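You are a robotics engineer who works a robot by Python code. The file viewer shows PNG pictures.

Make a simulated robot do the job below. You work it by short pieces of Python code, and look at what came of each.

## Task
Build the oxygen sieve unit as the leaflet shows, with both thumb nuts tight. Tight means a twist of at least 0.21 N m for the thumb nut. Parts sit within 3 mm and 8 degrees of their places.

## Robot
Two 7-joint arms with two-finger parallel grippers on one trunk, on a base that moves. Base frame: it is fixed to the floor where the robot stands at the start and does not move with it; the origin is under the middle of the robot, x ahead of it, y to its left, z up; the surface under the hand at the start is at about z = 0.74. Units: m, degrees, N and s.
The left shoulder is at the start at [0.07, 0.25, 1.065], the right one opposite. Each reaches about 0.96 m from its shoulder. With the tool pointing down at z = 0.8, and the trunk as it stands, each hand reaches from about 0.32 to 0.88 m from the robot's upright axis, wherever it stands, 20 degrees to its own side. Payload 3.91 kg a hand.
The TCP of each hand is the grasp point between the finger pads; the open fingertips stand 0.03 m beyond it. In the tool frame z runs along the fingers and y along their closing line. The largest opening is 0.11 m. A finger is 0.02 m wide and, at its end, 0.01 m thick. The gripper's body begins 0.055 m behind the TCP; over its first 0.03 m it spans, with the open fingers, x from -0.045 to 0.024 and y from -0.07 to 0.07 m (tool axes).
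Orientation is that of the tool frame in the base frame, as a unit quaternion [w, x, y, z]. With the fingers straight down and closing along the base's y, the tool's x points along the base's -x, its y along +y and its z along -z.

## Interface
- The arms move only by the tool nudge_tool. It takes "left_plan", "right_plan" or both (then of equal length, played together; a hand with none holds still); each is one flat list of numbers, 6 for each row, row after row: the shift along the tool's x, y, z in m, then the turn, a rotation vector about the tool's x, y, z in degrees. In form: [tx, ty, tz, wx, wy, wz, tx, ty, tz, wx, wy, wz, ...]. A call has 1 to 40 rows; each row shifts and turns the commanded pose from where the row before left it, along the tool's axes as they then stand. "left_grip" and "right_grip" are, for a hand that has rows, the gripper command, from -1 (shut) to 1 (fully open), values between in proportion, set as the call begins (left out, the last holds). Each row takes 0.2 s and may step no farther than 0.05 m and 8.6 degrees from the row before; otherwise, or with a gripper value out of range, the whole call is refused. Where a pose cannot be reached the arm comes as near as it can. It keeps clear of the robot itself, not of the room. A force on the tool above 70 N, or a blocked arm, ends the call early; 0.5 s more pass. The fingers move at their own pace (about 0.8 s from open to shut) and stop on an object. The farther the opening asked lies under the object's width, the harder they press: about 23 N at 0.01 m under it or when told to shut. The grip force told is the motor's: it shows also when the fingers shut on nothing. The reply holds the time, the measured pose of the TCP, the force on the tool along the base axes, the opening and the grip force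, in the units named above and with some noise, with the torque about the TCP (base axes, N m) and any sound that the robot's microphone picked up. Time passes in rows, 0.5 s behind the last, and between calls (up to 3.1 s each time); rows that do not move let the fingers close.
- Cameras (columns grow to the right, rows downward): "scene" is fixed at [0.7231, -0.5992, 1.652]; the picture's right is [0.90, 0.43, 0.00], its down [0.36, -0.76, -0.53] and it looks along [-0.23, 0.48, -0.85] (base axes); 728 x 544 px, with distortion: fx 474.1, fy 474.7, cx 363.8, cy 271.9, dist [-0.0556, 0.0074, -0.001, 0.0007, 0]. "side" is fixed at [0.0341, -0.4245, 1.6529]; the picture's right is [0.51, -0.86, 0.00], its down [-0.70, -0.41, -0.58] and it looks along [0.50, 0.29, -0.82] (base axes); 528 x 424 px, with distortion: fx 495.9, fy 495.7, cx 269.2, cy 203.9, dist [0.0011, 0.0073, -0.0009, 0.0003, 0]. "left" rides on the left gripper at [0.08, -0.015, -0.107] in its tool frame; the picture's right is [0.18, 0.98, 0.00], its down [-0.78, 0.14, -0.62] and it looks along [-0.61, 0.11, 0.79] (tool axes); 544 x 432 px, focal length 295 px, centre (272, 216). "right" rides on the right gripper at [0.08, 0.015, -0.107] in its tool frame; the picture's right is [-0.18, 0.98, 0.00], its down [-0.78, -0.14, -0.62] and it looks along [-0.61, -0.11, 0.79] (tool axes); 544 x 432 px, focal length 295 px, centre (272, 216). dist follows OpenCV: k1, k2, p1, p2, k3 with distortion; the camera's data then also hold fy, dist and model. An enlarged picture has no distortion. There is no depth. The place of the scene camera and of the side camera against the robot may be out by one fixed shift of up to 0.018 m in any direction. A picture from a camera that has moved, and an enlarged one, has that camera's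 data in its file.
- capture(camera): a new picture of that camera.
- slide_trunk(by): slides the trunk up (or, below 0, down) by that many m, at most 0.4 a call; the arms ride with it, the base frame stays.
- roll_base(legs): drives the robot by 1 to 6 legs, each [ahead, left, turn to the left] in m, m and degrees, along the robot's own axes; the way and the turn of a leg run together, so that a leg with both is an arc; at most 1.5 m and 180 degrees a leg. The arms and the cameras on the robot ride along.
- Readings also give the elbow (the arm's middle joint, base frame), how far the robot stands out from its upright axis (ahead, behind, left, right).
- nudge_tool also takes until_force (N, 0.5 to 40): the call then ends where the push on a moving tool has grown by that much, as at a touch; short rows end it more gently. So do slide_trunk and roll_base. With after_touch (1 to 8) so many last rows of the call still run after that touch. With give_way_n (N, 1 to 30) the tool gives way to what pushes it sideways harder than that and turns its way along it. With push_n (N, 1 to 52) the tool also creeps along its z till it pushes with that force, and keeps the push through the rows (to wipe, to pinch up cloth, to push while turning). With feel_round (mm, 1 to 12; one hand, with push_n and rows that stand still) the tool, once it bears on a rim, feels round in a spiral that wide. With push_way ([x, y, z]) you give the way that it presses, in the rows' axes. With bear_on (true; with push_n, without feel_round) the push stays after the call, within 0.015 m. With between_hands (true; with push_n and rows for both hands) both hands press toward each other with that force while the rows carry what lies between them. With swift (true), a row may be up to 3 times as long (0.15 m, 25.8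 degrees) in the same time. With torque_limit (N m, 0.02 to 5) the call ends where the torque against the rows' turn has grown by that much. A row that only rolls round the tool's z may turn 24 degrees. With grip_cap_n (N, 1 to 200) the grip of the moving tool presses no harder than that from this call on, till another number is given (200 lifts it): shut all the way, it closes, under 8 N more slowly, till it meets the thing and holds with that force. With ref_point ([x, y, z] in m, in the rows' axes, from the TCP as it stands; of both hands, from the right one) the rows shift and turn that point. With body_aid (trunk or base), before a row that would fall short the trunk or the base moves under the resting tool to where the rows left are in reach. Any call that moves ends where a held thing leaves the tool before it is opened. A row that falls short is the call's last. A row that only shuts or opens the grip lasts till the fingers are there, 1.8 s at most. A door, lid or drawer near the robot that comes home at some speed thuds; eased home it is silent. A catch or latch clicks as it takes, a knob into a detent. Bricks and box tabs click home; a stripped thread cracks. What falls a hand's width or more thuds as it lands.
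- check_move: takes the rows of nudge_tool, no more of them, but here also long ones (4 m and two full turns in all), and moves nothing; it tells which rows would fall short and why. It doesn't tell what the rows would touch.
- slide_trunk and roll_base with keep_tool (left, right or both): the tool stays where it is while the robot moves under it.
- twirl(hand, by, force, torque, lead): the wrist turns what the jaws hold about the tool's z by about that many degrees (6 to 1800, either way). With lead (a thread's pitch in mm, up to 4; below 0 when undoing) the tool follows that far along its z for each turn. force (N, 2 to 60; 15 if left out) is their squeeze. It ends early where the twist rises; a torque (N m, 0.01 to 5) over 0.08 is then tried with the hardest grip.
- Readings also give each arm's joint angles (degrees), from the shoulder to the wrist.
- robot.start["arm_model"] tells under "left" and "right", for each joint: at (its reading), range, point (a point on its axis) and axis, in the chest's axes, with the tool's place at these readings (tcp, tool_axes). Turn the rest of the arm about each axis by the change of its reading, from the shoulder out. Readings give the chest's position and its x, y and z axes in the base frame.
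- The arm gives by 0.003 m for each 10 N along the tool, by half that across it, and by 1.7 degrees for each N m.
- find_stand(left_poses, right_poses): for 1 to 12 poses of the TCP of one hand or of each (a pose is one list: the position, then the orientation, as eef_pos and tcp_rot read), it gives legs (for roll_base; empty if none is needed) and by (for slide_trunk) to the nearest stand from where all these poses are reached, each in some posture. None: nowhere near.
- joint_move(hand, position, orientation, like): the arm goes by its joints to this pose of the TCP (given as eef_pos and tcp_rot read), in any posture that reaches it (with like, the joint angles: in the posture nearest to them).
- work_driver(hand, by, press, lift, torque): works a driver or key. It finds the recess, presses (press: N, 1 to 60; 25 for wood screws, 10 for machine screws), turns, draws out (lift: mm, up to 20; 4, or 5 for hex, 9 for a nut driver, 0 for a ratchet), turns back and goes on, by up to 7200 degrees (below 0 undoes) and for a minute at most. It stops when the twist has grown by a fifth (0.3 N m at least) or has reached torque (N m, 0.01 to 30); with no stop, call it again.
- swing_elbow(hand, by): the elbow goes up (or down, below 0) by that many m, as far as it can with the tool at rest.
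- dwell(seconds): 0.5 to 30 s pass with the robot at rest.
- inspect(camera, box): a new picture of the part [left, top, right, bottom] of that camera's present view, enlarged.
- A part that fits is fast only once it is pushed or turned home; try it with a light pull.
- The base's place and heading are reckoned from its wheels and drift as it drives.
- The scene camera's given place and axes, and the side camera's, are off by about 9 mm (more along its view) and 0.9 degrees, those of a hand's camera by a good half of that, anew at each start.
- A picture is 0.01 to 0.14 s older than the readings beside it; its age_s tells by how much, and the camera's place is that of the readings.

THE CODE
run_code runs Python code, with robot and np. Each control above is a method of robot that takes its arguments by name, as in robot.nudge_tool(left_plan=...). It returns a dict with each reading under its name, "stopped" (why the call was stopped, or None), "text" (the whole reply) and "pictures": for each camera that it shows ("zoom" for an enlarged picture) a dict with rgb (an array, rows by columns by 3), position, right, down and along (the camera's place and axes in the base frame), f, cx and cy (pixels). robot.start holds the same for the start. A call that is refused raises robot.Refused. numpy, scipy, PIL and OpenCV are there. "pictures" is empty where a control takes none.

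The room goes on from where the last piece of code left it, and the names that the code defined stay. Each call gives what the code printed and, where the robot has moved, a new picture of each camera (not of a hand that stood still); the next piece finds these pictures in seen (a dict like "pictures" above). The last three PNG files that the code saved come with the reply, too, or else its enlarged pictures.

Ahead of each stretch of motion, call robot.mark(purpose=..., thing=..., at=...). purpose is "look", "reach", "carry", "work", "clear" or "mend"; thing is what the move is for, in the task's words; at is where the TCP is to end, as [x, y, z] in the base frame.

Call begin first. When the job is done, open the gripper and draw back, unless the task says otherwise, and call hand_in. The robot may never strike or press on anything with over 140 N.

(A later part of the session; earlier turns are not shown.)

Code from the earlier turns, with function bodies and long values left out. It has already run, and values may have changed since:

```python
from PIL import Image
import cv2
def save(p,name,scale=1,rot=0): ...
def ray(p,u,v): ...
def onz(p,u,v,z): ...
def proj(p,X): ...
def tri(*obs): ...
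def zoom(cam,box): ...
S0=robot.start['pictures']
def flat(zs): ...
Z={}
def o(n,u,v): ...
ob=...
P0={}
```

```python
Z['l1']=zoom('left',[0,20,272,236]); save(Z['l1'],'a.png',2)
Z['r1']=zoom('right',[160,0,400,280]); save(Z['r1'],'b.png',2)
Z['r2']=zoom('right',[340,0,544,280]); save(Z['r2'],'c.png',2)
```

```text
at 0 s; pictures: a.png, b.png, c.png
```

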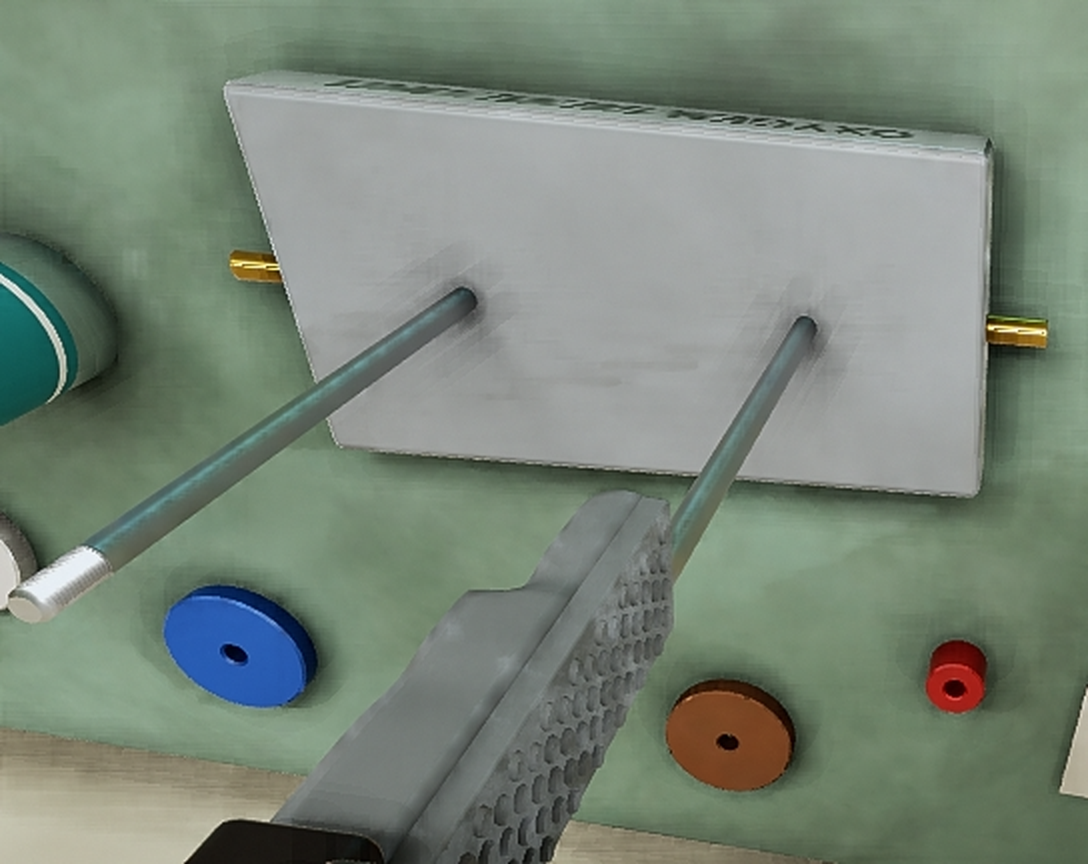

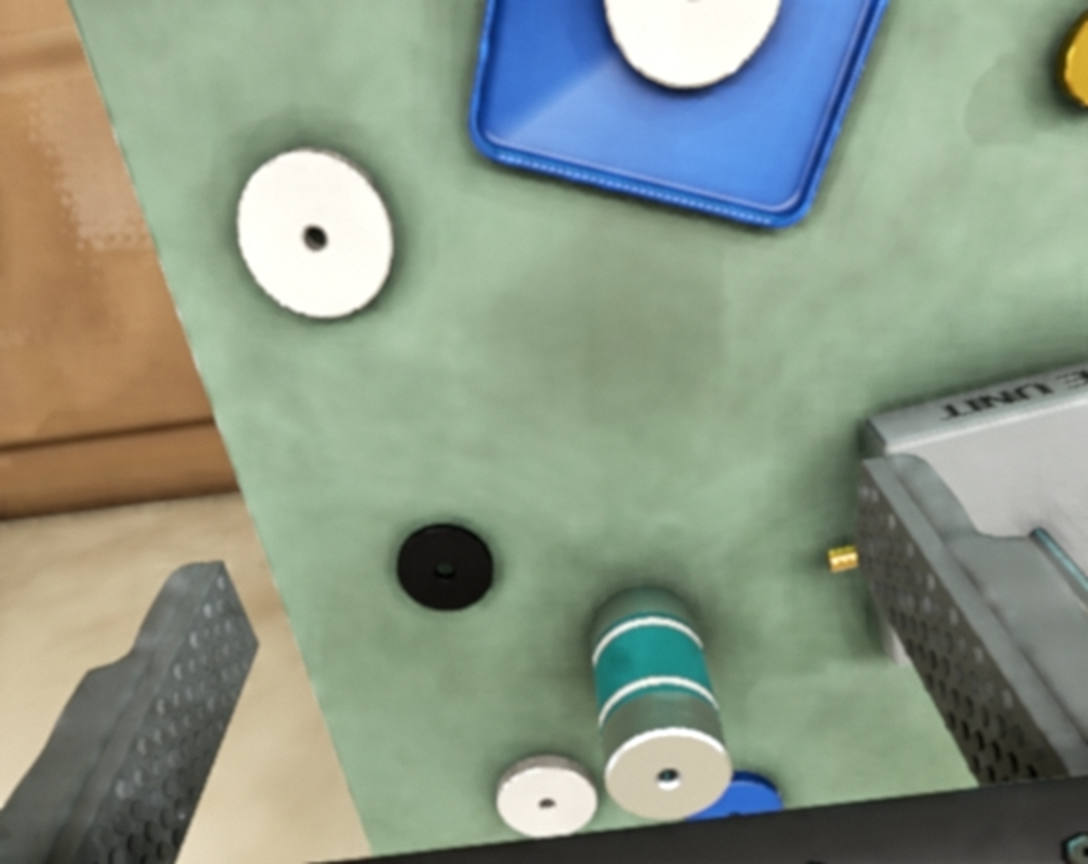

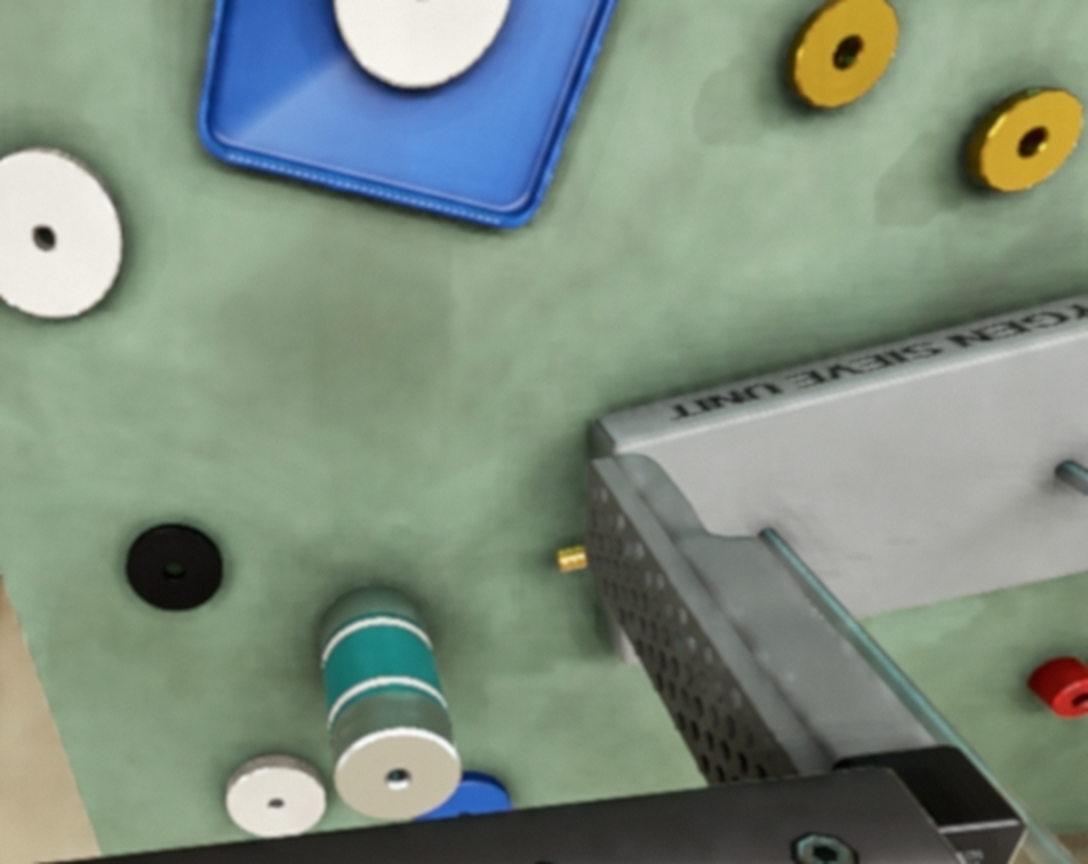

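```python
from scipy.ndimage import map_coordinates, gaussian_filter1d
from scipy.optimize import least_squares
from scipy.spatial.transform import Rotation as Rot
from PIL import ImageDraw
SZ={'scene':(728,544),'side':(528,424),'left':(544,432),'right':(544,432)}
def zoomat(cam,uv,k=6):
    w,h=SZ[cam];bw,bh=w/k,h/k
    l=min(max(uv[0]-bw/2,0),w-bw);t=min(max(uv[1]-bh/2,0),h-bh)
    return zoom(cam,[round(l),round(t),round(l+bw),round(t+bh)])
def samp(p,uv):
    im=p['rgb'].astype(np.float32)
    return np.stack([map_coordinates(im[...,c],[uv[...,1],uv[...,0]],order=1,mode='nearest') for c in range(3)],-1)
def fitc(p,X,r,w,inward=False,n=72,it=3,angs=None,thr=0.45,fixr=False):
    X=np.array(X,float).copy()
    th=np.linspace(0,2*np.pi,n,endpoint=False) if angs is None else np.radians(angs)
    for i in range(it):
        rr=np.linspace(max(r-w,1e-4),r+w,61)
        if inward: rr=rr[::-1]
        G=X+np.stack([np.outer(np.cos(th),rr),np.outer(np.sin(th),rr),np.zeros((len(th),len(rr)))],-1)
        uv=proj(p,G.reshape(-1,3)).reshape(len(th),len(rr),2)
        c=samp(p,uv)
        g=np.linalg.norm(gaussian_filter1d(c,1.5,axis=1,order=1,mode='nearest'),axis=-1)
        pts=[]
        H_,W_=p['rgb'].shape[:2]
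        for j in range(len(th)):
            if uv[j].min()<1 or uv[j,:,0].max()>W_-2 or uv[j,:,1].max()>H_-2: continue
            gj=g[j];m=gj.max()
            ks=[k for k in range(1,len(rr)-1) if gj[k]>=gj[k-1] and gj[k]>=gj[k+1] and gj[k]>thr*m]
            if not ks: continue
            k=ks[0];d=0.5*(gj[k-1]-gj[k+1])/(gj[k-1]-2*gj[k]+gj[k+1]-1e-9)
            q=rr[k]+d*(rr[1]-rr[0]);pts.append(X[:2]+q*np.array([np.cos(th[j]),np.sin(th[j])]))
        pts=np.array(pts)
        if len(pts)<6: return X,r,1,pts
        s=least_squares(lambda a:np.append(np.linalg.norm(pts-a[:2],axis=1)-a[2],(a[2]-r)*(30 if fixr else 0)),[X[0],X[1],r],loss='cauchy',f_scale=0.0002)
        X[:2]=s.x[:2]; 
        if not fixr: r=s.x[2]
        w=max(w*0.7,0.0012)
    return X,r,float(np.median(np.abs(s.fun))),pts
def circ(X,r,n=60):
    th=np.linspace(0,2*np.pi,n);return np.array(X)+np.stack([r*np.cos(th),r*np.sin(th),0*th],-1)
def tile(p,uvc,half,curves=(),label='',size=260,dots=()):
    s=size/(2*half)
    M=np.float32([[s,0,size/2-s*uvc[0]],[0,s,size/2-s*uvc[1]]])
    im=cv2.warpAffine(np.ascontiguousarray(p['rgb']).astype(np.uint8),M,(size,size),flags=cv2.INTER_CUBIC)
    for cu in curves:
        for q in proj(p,cu):
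            cv2.circle(im,(int(round((q[0]*s+M[0,2])*8)),int(round((q[1]*s+M[1,2])*8))),6,(255,0,255),-1,cv2.LINE_AA,3)
    cv2.putText(im,label,(3,14),0,0.45,(255,255,0),1,cv2.LINE_AA)
    return im
def montage(ts,name,nc=6):
    while len(ts)%nc: ts=ts+[np.zeros_like(ts[0])]
    Image.fromarray(np.vstack([np.hstack(ts[i:i+nc]) for i in range(0,len(ts),nc)])).save(name)
def o(n,u,v):
    s=1.5 if n[0]=='s' else 2
    return (Z[n],(u+.5)/s-.5,(v+.5)/s-.5)
CN={'s':'scene','d':'side','l':'left','r':'right'}
Z['l0']=S0['left']; Z['s0']=S0['scene'];Z['d0']=S0['side']
def o0(n,u,v): return (Z[n],u,v)
picks=[('canL','s1',240,172),('canL','d1',290,315),('redL','s1',381,128),('redL','d1',103,285),('whL','s1',500,226),('whL','d1',281,182),
('blL','s1',405,428),('blL','d1',555,293),('wa1','s1',156,486),('wa1','d1',584,560),('nut1','s1',452,630),('nut1','d1',838,261),('nut1','r2',1032,142),
('nut2','s1',301,719),('nut2','d1',934,407),('nut2','r2',848,51),('brown','s2',868,89),('brown','d2',732,215),('brown','l1',727,742),('whT','s3',562,332),('whT','d3',373,390),
('whN','s3',494,685),('whN','d3',779,457),('whN','r1',315,237),('bkN','s3',213,527),('bkN','d3',605,787),('bkF','s2',160,574),('bkF','r1',445,569),
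('canR','s2',381,359),('canR','r1',668,777),('blR','s2',702,488),('blR','l1',234,653),('whF','s2',545,696),('whF','r1',547,803),('wa2','d1',756,778),
('redF','d2',455,197),('redF','l1',955,688),('redF','s0',498,271),('brH1','s1',897,233),('brH1','l0',386,113.5),('brH1','d0',141,146.5),('brH2','d2',41,424),('brH2','l0',311,95)]
RO={'can':0.03,'red':0.014,'wh':0.031,'bl':0.031,'wa':0.014,'nut':0.018,'bro':0.031,'bk':0.026}
def cls(k):
    for c in RO:
        if k.startswith(c): return c
ts=[];OBS=[];ZP={}
for k,n,u,v in picks:
    cam=CN[n[0]]; X=onz(*(o0(n,u,v) if n[1]=='0' else o(n,u,v)),P0[k][2])
    p=zoomat(cam,proj(S0[cam],X)[0]); ZP[k,cam]=p
    Xh,rh,eh,_=fitc(p,X,0.005,0.003,inward=True)
    c=cls(k);cur=[circ(Xh,rh,24)]
    if c:
        Xo,ro,eo,_=fitc(p,X,RO[c],0.005);cur.append(circ(Xo,ro,40))
        print(k,cam,Xh,'rh %.4f %.5f  ro %.4f %.5f'%(rh,eh,ro,eo),(Xo-Xh)[:2]*1000)
    else: Xo=Xh;ro=0.012;eo=1;print(k,cam,Xh,rh,eh)
    OBS.append([k,cam,p,Xh,Xo,rh,ro,eh,eo])
    uv=proj(p,X)[0];half=np.abs(proj(p,circ(X,ro*1.35))-uv).max()
    ts.append(tile(p,uv,half,cur,k+' '+cam))
montage(ts[:24],'a.png');montage(ts[24:],'b.png')
```

```text
canL scene [0.312  0.0582 0.8522] rh 0.0061 0.00006  ro 0.0254 0.00011 [ 0.0288 -0.0839]
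canL side [0.3114 0.0557 0.8522] rh 0.0061 0.00004  ro 0.0251 0.00007 [ 0.0059 -0.0027]
redL scene [0.3154 0.1909 0.7614] rh 0.0055 0.00009  ro 0.0122 0.00007 [ 0.0718 -0.078 ]
redL side [0.3154 0.1858 0.7614] rh 0.0047 0.00016  ro 0.0130 0.00006 [ 0.1951 -0.1622]
whL scene [0.3963 0.1627 0.7526] rh 0.0046 0.00009  ro 0.0293 0.00017 [0.0867 0.0048]
whL side [0.395  0.1616 0.7526] rh 0.0046 0.00004  ro 0.0291 0.00006 [-0.0094  0.0169]
blL scene [0.4093 0.0266 0.7546] rh 0.0057 0.00005  ro 0.0280 0.00009 [ 0.0768 -0.1818]
blL side [0.4093 0.0271 0.7546] rh 0.0058 0.00005  ro 0.0287 0.00016 [-0.8637 -0.7696]
wa1 scene [ 0.3182 -0.0522  0.7528] rh 0.0055 0.00005  ro 0.0132 0.00007 [ 0.0208 -0.0739]
wa1 side [ 0.3185 -0.0535  0.7528] rh 0.0055 0.00006  ro 0.0137 0.00013 [-0.5708 -0.6368]
nut1 scene [ 0.4786 -0.0696  0.7588] rh 0.0051 0.00005  ro 0.0153 0.00010 [ 0.02   -0.0602]
nut1 side [ 0.4791 -0.0664  0.7588] rh 0.0051 0.00007  ro 0.0153 0.00012 [-0.0788 -0.099 ]
nut1 right [ 0.4875 -0.0632  0.7588] rh 0.0050 0.00005  ro 0.0150 0.00011 [-0.042  -0.1382]
nut2 scene [ 0.4398 -0.1404  0.7606] rh 0.0051 0.00004  ro 0.0153 0.00008 [ 0.0152 -0.0944]
nut2 side [ 0.44   -0.1376  0.7606] rh 0.0051 0.00005  ro 0.0152 0.00012 [-0.0957 -0.0897]
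nut2 right [ 0.4482 -0.1331  0.7606] rh 0.0050 0.00006  ro 0.0155 0.00018 [-0.4516 -0.5756]
brown scene [ 0.8083 -0.0663  0.7534] rh 0.0047 0.00010  ro 0.0286 0.00015 [-0.0736 -0.096 ]
brown side [ 0.8115 -0.0537  0.7534] rh 0.0048 0.00019  ro 0.0291 0.00010 [ 0.1849 -0.1332]
brown left [ 0.8085 -0.0588  0.7534] rh 0.0047 0.00017  ro 0.0281 0.00012 [0.0593 0.3539]
whT scene [ 0.3963 -0.2801  0.7637] rh 0.0045 0.00004  ro 0.0290 0.00007 [-0.016  -0.0182]
whT side [ 0.3966 -0.2775  0.7637] rh 0.0045 0.00003  ro 0.0289 0.00005 [ 0.0059 -0.0067]
whN scene [ 0.4496 -0.4268  0.7624] rh 0.0050 0.00023  ro 0.0288 0.00006 [0.6417 0.0363]
whN side [ 0.451  -0.4222  0.7624] rh 0.0045 0.00005  ro 0.0288 0.00005 [-0.0044 -0.0268]
whN right [ 0.4548 -0.4104  0.7624] rh 0.0043 0.00002  ro 0.0278 0.00004 [0.0006 0.0467]
bkN scene [ 0.3085 -0.4192  0.76  ] rh 0.0055 0.00004  ro 0.0232 0.00015 [-0.2032  0.1149]
bkN side [ 0.309  -0.4177  0.76  ] rh 0.0055 0.00003  ro 0.0236 0.00011 [-0.1945  0.0429]
bkF scene [ 0.6046 -0.413   0.7574] rh 0.0055 0.00004  ro 0.0233 0.00014 [-0.4222  0.0328]
bkF right [ 0.6046 -0.3976  0.7574] rh 0.0047 0.00013  ro 0.0241 0.00032 [-1.0865  0.5926]
canR scene [ 0.6593 -0.3211  0.8522] rh 0.0060 0.00003  ro 0.0250 0.00005 [-0.0268 -0.0137]
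canR right [ 0.6627 -0.3101  0.8522] rh 0.0059 0.00005  ro 0.0259 0.00008 [-1.6609 -0.0403]
blR scene [ 0.7978 -0.281   0.7546] rh 0.0057 0.00003  ro 0.0283 0.00020 [-0.7066 -0.3691]
blR left [ 0.7972 -0.2666  0.7546] rh 0.0045 0.00009  ro 0.0281 0.00015 [0.0445 0.0807]
whF scene [ 0.7667 -0.3906  0.7624] rh 0.0045 0.00005  ro 0.0286 0.00006 [ 0.0139 -0.0082]
whF right [ 0.7615 -0.3748  0.7624] rh 0.0042 0.00008  ro 0.0278 0.00009 [-0.0237 -0.0282]
wa2 side [ 0.2793 -0.1602  0.7528] rh 0.0055 0.00004  ro 0.0130 0.00003 [-0.0154 -0.0082]
redF side [0.7554 0.0476 0.7614] rh 0.0046 0.00016  ro 0.0130 0.00010 [-0.1   -0.053]
redF left [0.7556 0.0399 0.7614] rh 0.0047 0.00013  ro 0.0125 0.00011 [0.0075 0.099 ]
redF scene [0.7532 0.037  0.7614] rh 0.0047 0.00011  ro 0.0130 0.00009 [0.1444 0.003 ]
brH1 scene [0.5766 0.2434 0.7526] 0.004890169852778336 6.230230626114424e-05
brH1 left [0.5853 0.2373 0.7526] 0.004750408437443001 5.026292687702622e-05
brH1 side [0.5743 0.2545 0.7526] 0.01026826237214819 0.00016562081629442962
brH2 side [0.5714 0.1302 0.7526] 0.004884702868457106 5.168484579817171e-05
brH2 left [0.5792 0.1239 0.7526] 0.0047493685672938876 4.984592484820992e-05
at 0 s; pictures: a.png, b.png
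```

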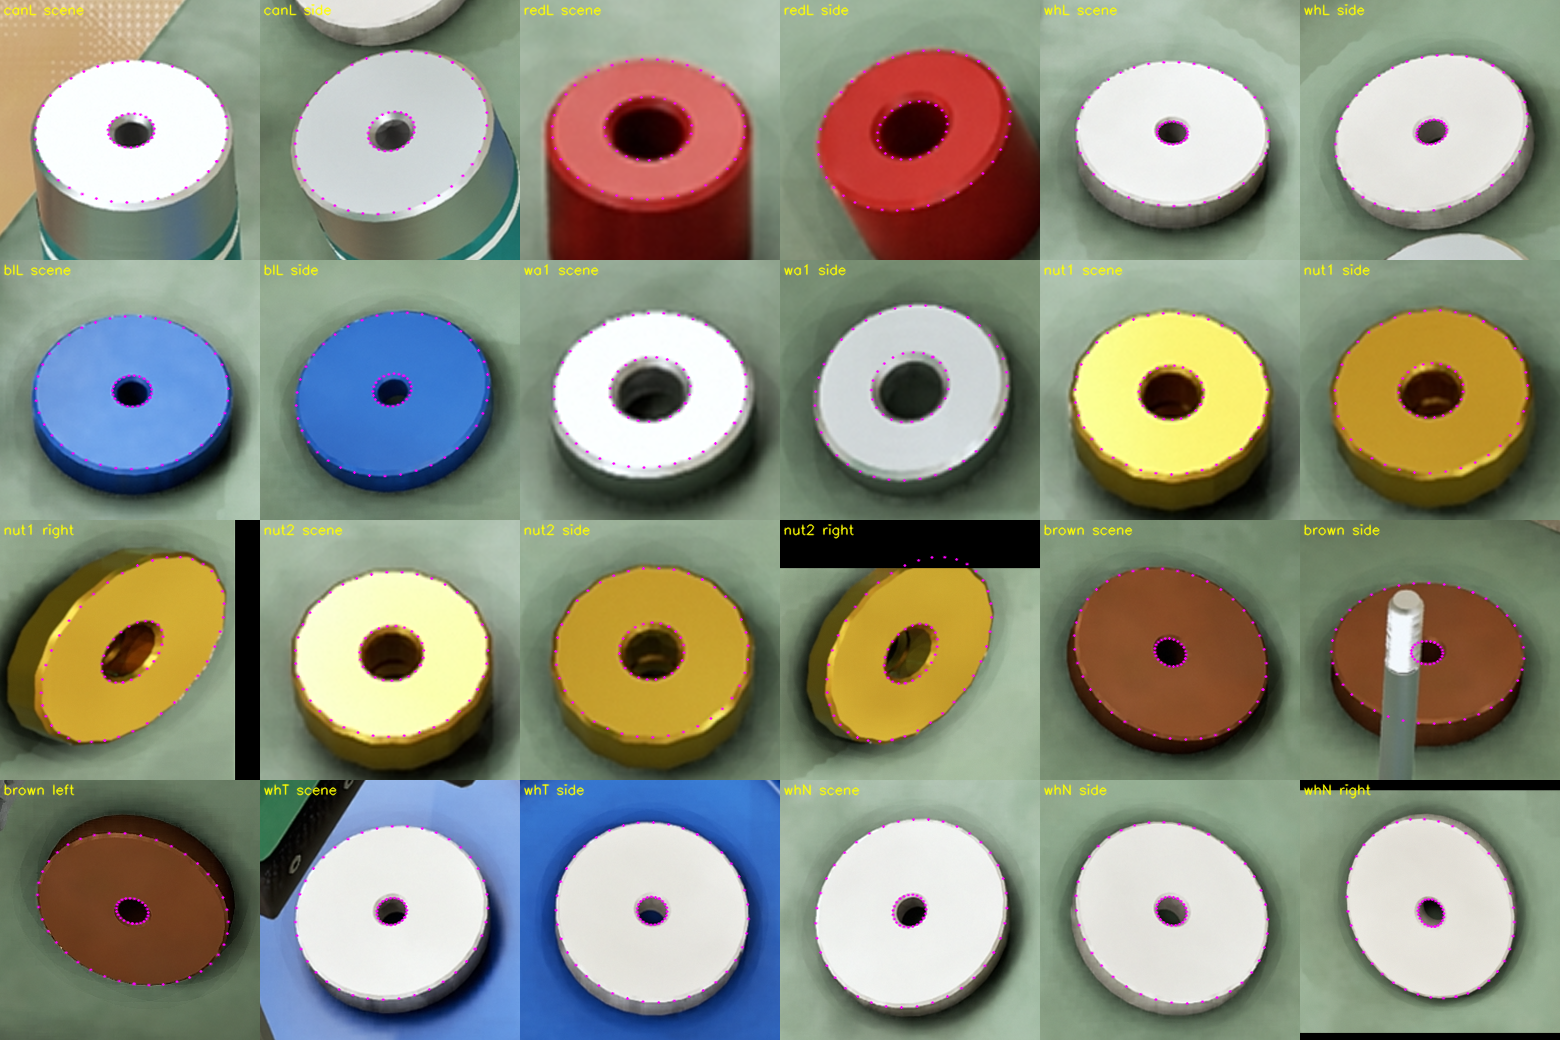

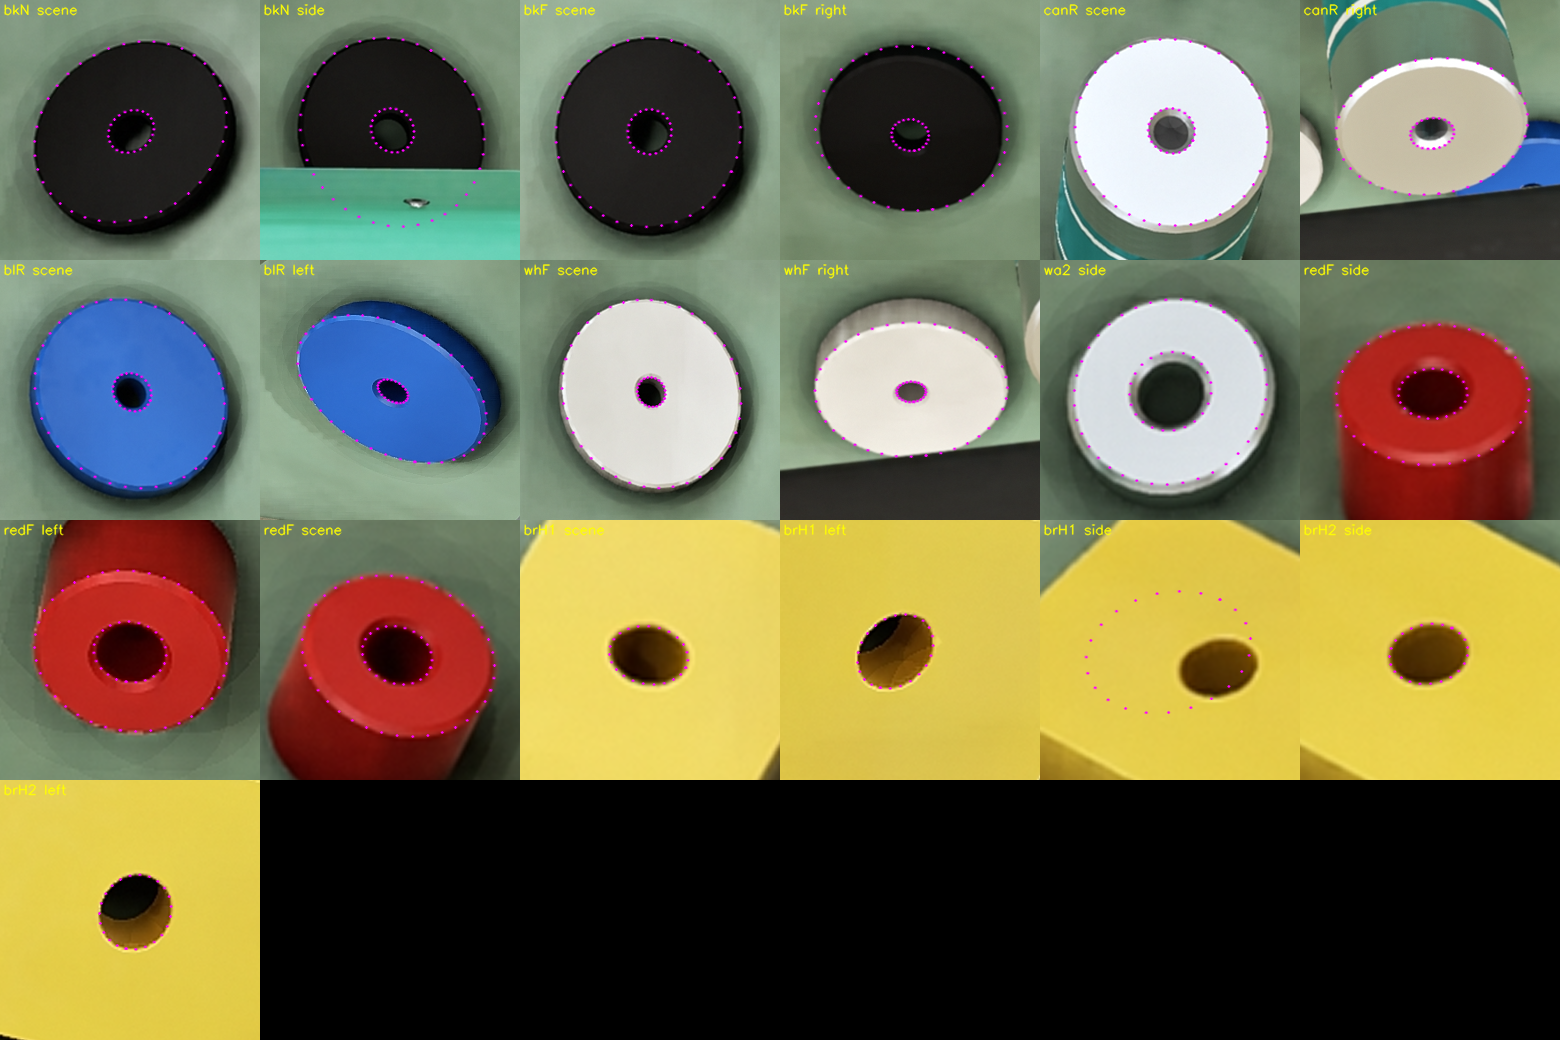

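```python
rp=[('rodLtop','s1',818,321),('rodLtop','d2',379,75),('rodRtop','s1',727,576),('rodRtop','d2',714,180),('rodRtop','l1',27,606),
('rodLfoot','s1',749,644),('rodLfoot','d2',408,487),('rodLfoot','l1',805,328),('rodLfoot','r2',1070,473),('rodRfoot','s2',428,48),('rodRfoot','d2',690,586),('rodRfoot','l1',464,299)]
ts=[];RT=[]
for k,n,u,v in rp:
    cam=CN[n[0]]; X=onz(*o(n,u,v),P0[k][2])
    p=zoomat(cam,proj(S0[cam],X)[0]); ZP[k,cam]=p
    uv=proj(p,X)[0];half=np.abs(proj(p,circ(X,0.012))-uv).max()
    RT.append((k,cam,p,X,uv,half))
    ts.append(tile(p,uv,half,[circ(X,0.003 if 'top' in k else 0.004,16)],k+' '+cam,size=400))
montage(ts,'a.png',4)
```

```text
at 0 s; pictures: a.png
```

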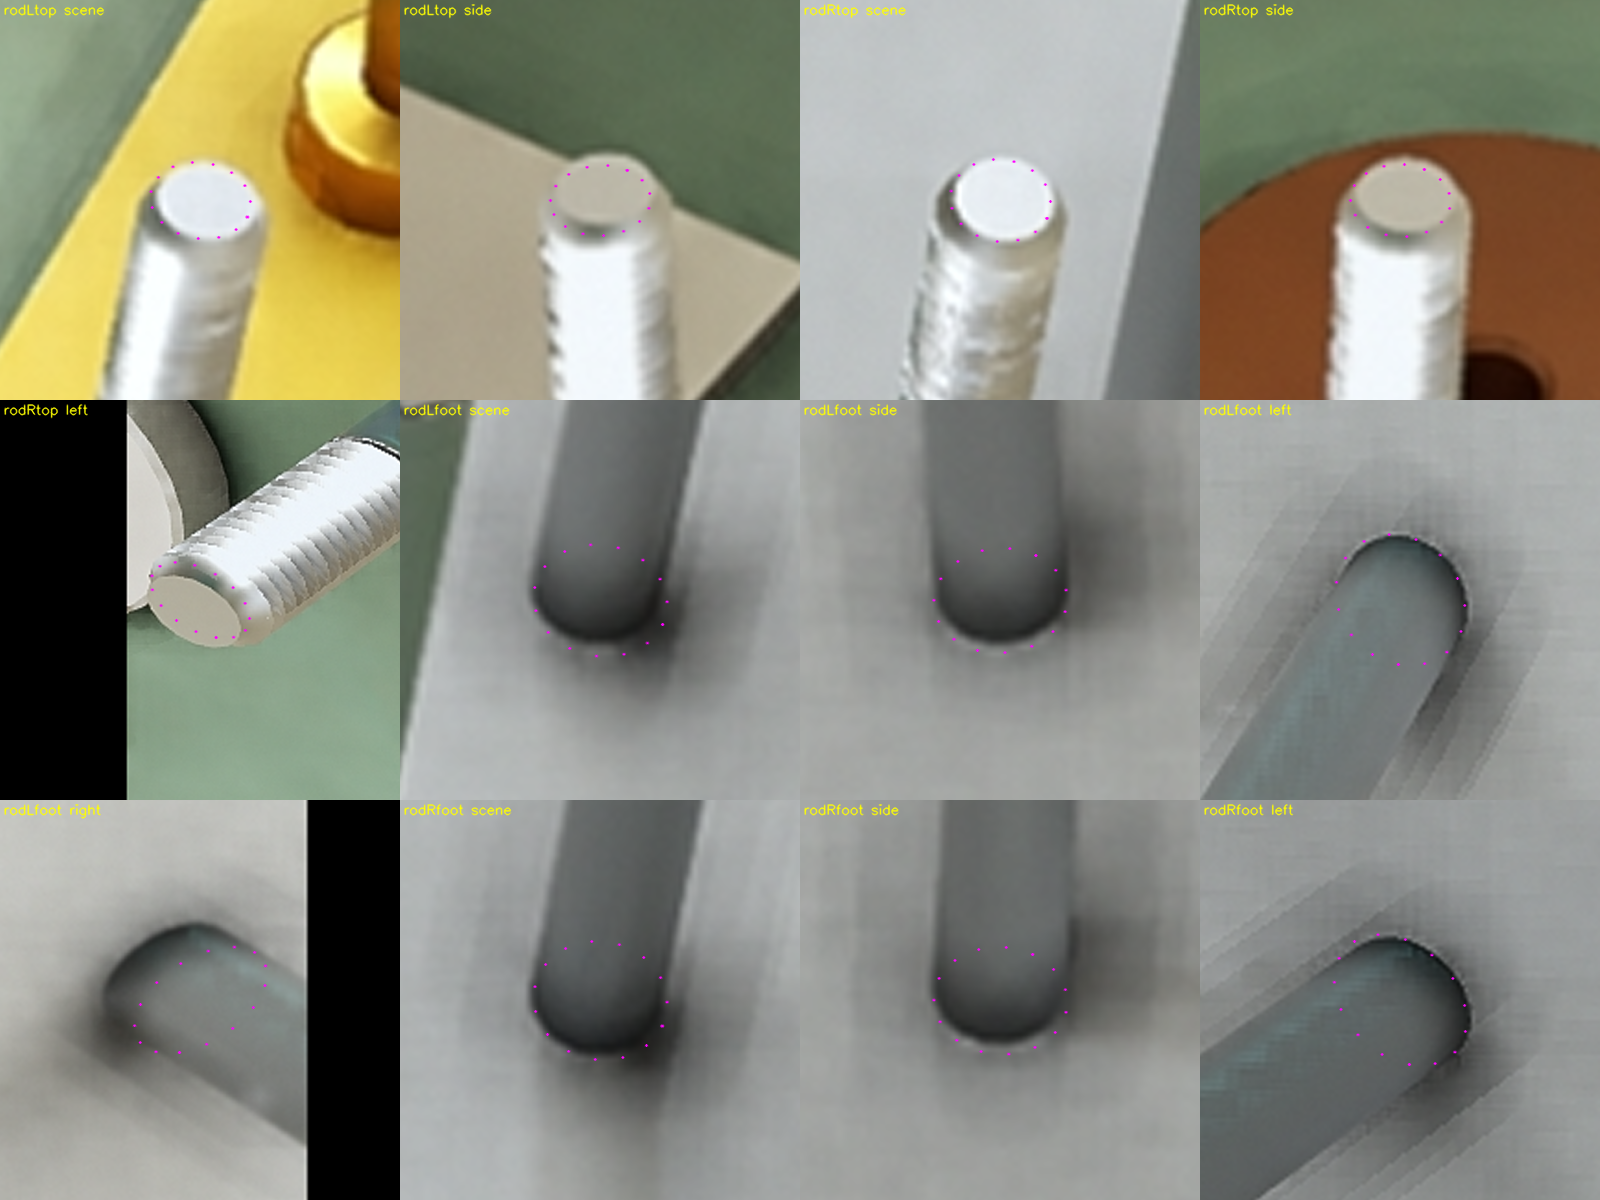

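```python
for i in range(4):
    r=robot.capture(camera='right');p=r['pictures']['right'];print(p['position'],p['along'],p['right'],r.get('right_eef_pos'),r.get('right_tcp_rot'))
print(r.keys(),r['text'])
def Rc(p):
    M=np.stack([p['right'],p['down'],p['along']],1);U,_,V=np.linalg.svd(M);return U@V
def camdir(p,X):
    c=Rc(p).T@(np.array(X)-p['position']);return c[:2]/c[2]
def pixdir(p,u,v):
    o_,d=ray(p,u,v);return camdir(p,o_+d)
VIEWS={c:(c,np.array(S0[c]['position']),Rc(S0[c])) for c in S0}   # view id -> cam, pos, R
B=[]  # (point, view, xy, sigma)
for k,cam,p,Xh,Xo,rh,ro,eh,eo in OBS:
    if (k,cam)==('brH1','side'):
        Xh,rh,eh,_=fitc(p,Xh+np.array([0.002,-0.004,0]),0.0048,0.003,inward=True,fixr=True);print(Xh,rh,eh)
    X=Xh;s=0.00025
    if (k,cam) in [('whN','scene')]: X=Xo
    if (k,cam) in [('bkF','right'),('blR','left'),('brown','left'),('redF','left')]: s=0.0005
    B.append((k,cam,camdir(p,X),s/np.linalg.norm(X-p['position'])))
offs=[(206,201),(203,190),(204,199),(204,197),(195,211),(195,186),(201,190),(203,200),(173,188),(197,197),(201,191),(205,202)]
for (k,cam,p,X,uv,half),of in zip(RT,offs):
    q=uv+(np.array(of)-200)*half/200
    B.append((k,cam,pixdir(p,*q),0.0003/np.linalg.norm(X-p['position'])))
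CAMS=['scene','side','left','right']
SAMEZ=[('whL','whN'),('whL','whF'),('whL','brown'),('blL','blR'),('bkN','bkF'),('canL','canR'),('redL','redF'),('nut1','nut2'),('wa1','wa2'),('brH1','brH2'),('rodLtop','rodRtop'),('rodLfoot','rodRfoot')]
SAMEXY=[('rodLtop','rodLfoot'),('rodRtop','rodRfoot')]
EXTRA=[]
P=dict(P0);CC={c:np.zeros(6) for c in CAMS}
def solve(verbose=True):
    global P,CC,VC
    names=sorted({b[0] for b in B});hv=[v for v in VIEWS if VIEWS[v][0] in('left','right')]
    ni={n:i for i,n in enumerate(names)};vi={v:i for i,v in enumerate(VIEWS)}
    x0=np.concatenate([CC[c] for c in CAMS]+[P[n] for n in names]+[np.zeros(6*len(hv))])
    bi=np.array([ni[b[0]] for b in B]);bv=np.array([vi[b[1]] for b in B]);bxy=np.array([b[2] for b in B]);bs=np.array([b[3] for b in B])
    vpos=np.array([VIEWS[v][1] for v in VIEWS]);vR=np.array([VIEWS[v][2] for v in VIEWS]);vc=np.array([CAMS.index(VIEWS[v][0]) for v in VIEWS]);hi=[vi[v] for v in hv]
    def unpack(x): return x[:24].reshape(4,6),x[24:24+3*len(names)].reshape(-1,3),x[24+3*len(names):].reshape(-1,6)
    def f(x,parts=False):
        cc,pt,vv=unpack(x);d=cc[vc].copy();d[hi]+=vv
        pos=vpos+np.einsum('nij,nj->ni',vR,d[:,:3]);R=vR@Rot.from_rotvec(d[:,3:]).as_matrix()
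        c=np.einsum('nji,nj->ni',R[bv],pt[bi]-pos[bv]);e=(c[:,:2]/c[:,2:]-bxy)
        if parts: return e*np.linalg.norm(c,axis=1)[:,None]
        e=e/bs[:,None]; e=e/np.sqrt(np.sqrt(1+(e/2.5)**2))
        rs=[e.ravel(),(cc[:2]/[.011,.011,.013,.01,.01,.01]).ravel(),(cc[2:]/[.003,.003,.004,.006,.006,.006]).ravel(),(vv/[.0003,.0003,.0003,.001,.001,.001]).ravel()]
        G=lambda n:pt[ni[n]]
        rs.append([(G(a)[2]-G(b)[2])/0.0002 for a,b in SAMEZ if a in ni and b in ni])
        for a,b in SAMEXY: rs.append((G(a)-G(b))[:2]/0.0002)
        for g in EXTRA: rs.append(np.atleast_1d(g(G,cc)))
        return np.concatenate(rs)
    s=least_squares(f,x0,x_scale=0.001)
    cc,pt,vv=unpack(s.x);CC={c:cc[i] for i,c in enumerate(CAMS)};VC={v:vv[i] for i,v in enumerate(hv)}
    cov=np.linalg.pinv(s.jac.T@s.jac);sd=np.sqrt(np.diag(cov))
    for n in names:P[n]=pt[ni[n]]
    e=f(s.x,True)*1000
    print('cost',s.cost,'n',len(B),'rms mm',np.sqrt((e**2).mean()))
    for i,c in enumerate(CAMS):print(c,CC[c][:3]*1000,np.degrees(CC[c][3:]),'sd',sd[6*i:6*i+3]*1000)
    if verbose:
        for n in names:print(n,P[n],(sd[24+3*ni[n]:27+3*ni[n]]*1000).round(1))
    for b,ee in zip(B,e):
        if np.abs(ee).max()>0.7:print('  res',b[0],b[1],ee)
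solve()
print(np.linalg.norm(P['rodLtop']-P['rodRtop']),np.linalg.norm(P['brH1']-P['brH2']))
```

```text
[ 0.3888 -0.3232  1.1204] [ 0.604  -0.1088 -0.7895] [0.1796 0.9838 0.0018] None None
[ 0.3888 -0.3232  1.1204] [ 0.604  -0.1088 -0.7895] [0.1796 0.9838 0.0018] None None
[ 0.3888 -0.3232  1.1204] [ 0.604  -0.1088 -0.7895] [0.1796 0.9838 0.0018] None None
[ 0.3888 -0.3232  1.1204] [ 0.604  -0.1088 -0.7895] [0.1796 0.9838 0.0018] None None
dict_keys(['stopped', 'text', 'taken', 'pictures']) taken
[0.5754 0.2473 0.7526] 0.0048 5.410541652585681e-05
cost 12.543946246282799 n 55 rms mm 0.1091393323334495
scene [ 5.638  -6.5453  7.5133] [-0.6658  0.3241 -0.309 ] sd [3.123  3.0734 6.1483]
side [-6.2682 -4.8936 11.505 ] [-0.2754  0.5534  0.9036] sd [2.9091 2.5006 6.0405]
left [ 0.8728  1.6835 -3.1748] [-0.1141  0.2266 -0.1008] sd [2.6626 2.2574 2.7826]
right [-2.4309 -1.3272  2.8282] [-0.0334 -0.3207 -0.3857] sd [2.524  2.2052 2.7752]
bkF [ 0.6144 -0.4061  0.7392] [3.  3.1 4.8]
bkN [ 0.3147 -0.4131  0.7392] [2.7 3.1 4.8]
blL [0.4201 0.0307 0.7436] [2.5 2.8 4.8]
blR [ 0.8096 -0.2739  0.7436] [4.2 2.7 4.8]
brH1 [0.5876 0.2446 0.7454] [3.1 4.2 4.8]
brH2 [0.5816 0.1282 0.7454] [3.  3.4 4.8]
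brown [ 0.8197 -0.0587  0.7428] [4.3 2.7 4.7]
canL [0.3228 0.0609 0.8423] [2.6 2.9 4. ]
canR [ 0.6692 -0.3143  0.8423] [3.3 2.6 4. ]
nut1 [ 0.4888 -0.0638  0.7465] [2.5 2.3 4.7]
nut2 [ 0.4493 -0.1339  0.7465] [2.4 2.2 4.7]
redF [0.7639 0.0426 0.753 ] [3.9 3.  4.7]
redL [0.3282 0.1901 0.7531] [2.8 3.8 4.7]
rodLfoot [ 0.6127 -0.0258  0.7683] [3.  2.5 4.6]
rodLtop [ 0.6126 -0.0257  0.9834] [3.  2.5 3.1]
rodRfoot [ 0.6241 -0.1419  0.7683] [3.  2.3 4.6]
rodRtop [ 0.6241 -0.1418  0.9834] [3.  2.2 3.1]
wa1 [ 0.3285 -0.0473  0.7397] [2.5 2.4 4.8]
wa2 [ 0.2872 -0.1537  0.7397] [2.6 2.2 4.8]
whF [ 0.7789 -0.3823  0.7427] [4.  3.1 4.7]
whL [0.4077 0.1649 0.7427] [2.6 3.6 4.7]
whN [ 0.458  -0.4203  0.7427] [2.5 3.1 4.7]
whT [ 0.4045 -0.2732  0.7466] [2.4 2.4 4.7]
0.11665150037543616 0.11662062732862143
at 0 s; pictures: none, as the robot has not moved
```

```python
ST=dict(robot.start)
def q2R(q): return Rot.from_quat([q[1],q[2],q[3],q[0]]).as_matrix()
def R2q(R): q=Rot.from_matrix(R).as_quat();return [float(q[3]),float(q[0]),float(q[1]),float(q[2])]
def cor(p,cam,view=None):
    q=dict(p);R=Rc(p);d=CC[cam].copy()
    if view is not None and view in VC: d=d+VC[view]
    q['position']=np.array(p['position'])+R@d[:3];R2=R@Rot.from_rotvec(d[3:]).as_matrix()
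    q['right'],q['down'],q['along']=R2[:,0],R2[:,1],R2[:,2];return q
# tool pose from the hand camera's data (more digits than the readings)
def mount(h):
    s=-1 if h=='left' else 1
    pos=np.array([0.08,0.015*s,-0.107]);return pos
for h in('left','right'):
    Rt=q2R(ST[h+'_tcp_rot']);p=S0[h];print(h,Rt.T@(p['position']-np.array(ST[h+'_eef_pos'])),'\n',Rt.T@Rc(p), ST[h+'_tcp_rot'])
ts=[];FT={}
for h in('left','right'):
    Rt=q2R(ST[h+'_tcp_rot']);t=np.array(ST[h+'_eef_pos'])
    for cam in (h,'scene','side'):
        for s in(-1,1):
            loc=np.array([[x,s*y,0.03] for x in(-.01,.01) for y in(.055,.065)]+[[x,s*.055,zz] for x in(-.01,.01) for zz in(0,0.01,.02)])
            W_=t+loc@Rt.T;X=t+Rt@np.array([0,s*.058,.022])
            p=cor(zoomat(cam,proj(cor(S0[cam],cam),X)[0],5 if cam==h else 6),cam);uv=proj(p,X)[0]
            half=p['f']*0.024/np.dot(X-p['position'],p['along'])
            FT[h,cam,s]=(p,uv,half)
            ts.append(tile(p,uv,half,[W_],f'{h} {cam} {s}',size=400))
montage(ts,'a.png',4)
```

```text
left [ 0.0803 -0.0145 -0.1065] 
 [[ 0.1779 -0.7751 -0.6063]
 [ 0.9841  0.1413  0.1081]
 [ 0.0019 -0.6159  0.7878]] [-0.001, 0.0, 1.0, 0.001]
right [ 0.0809  0.0142 -0.108 ] 
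 [[-0.1796 -0.7753 -0.6056]
 [ 0.9837 -0.1417 -0.1104]
 [-0.0002 -0.6156  0.7881]] [-0.001, 0.0, 1.0, 0.001]
at 0 s; pictures: a.png
```

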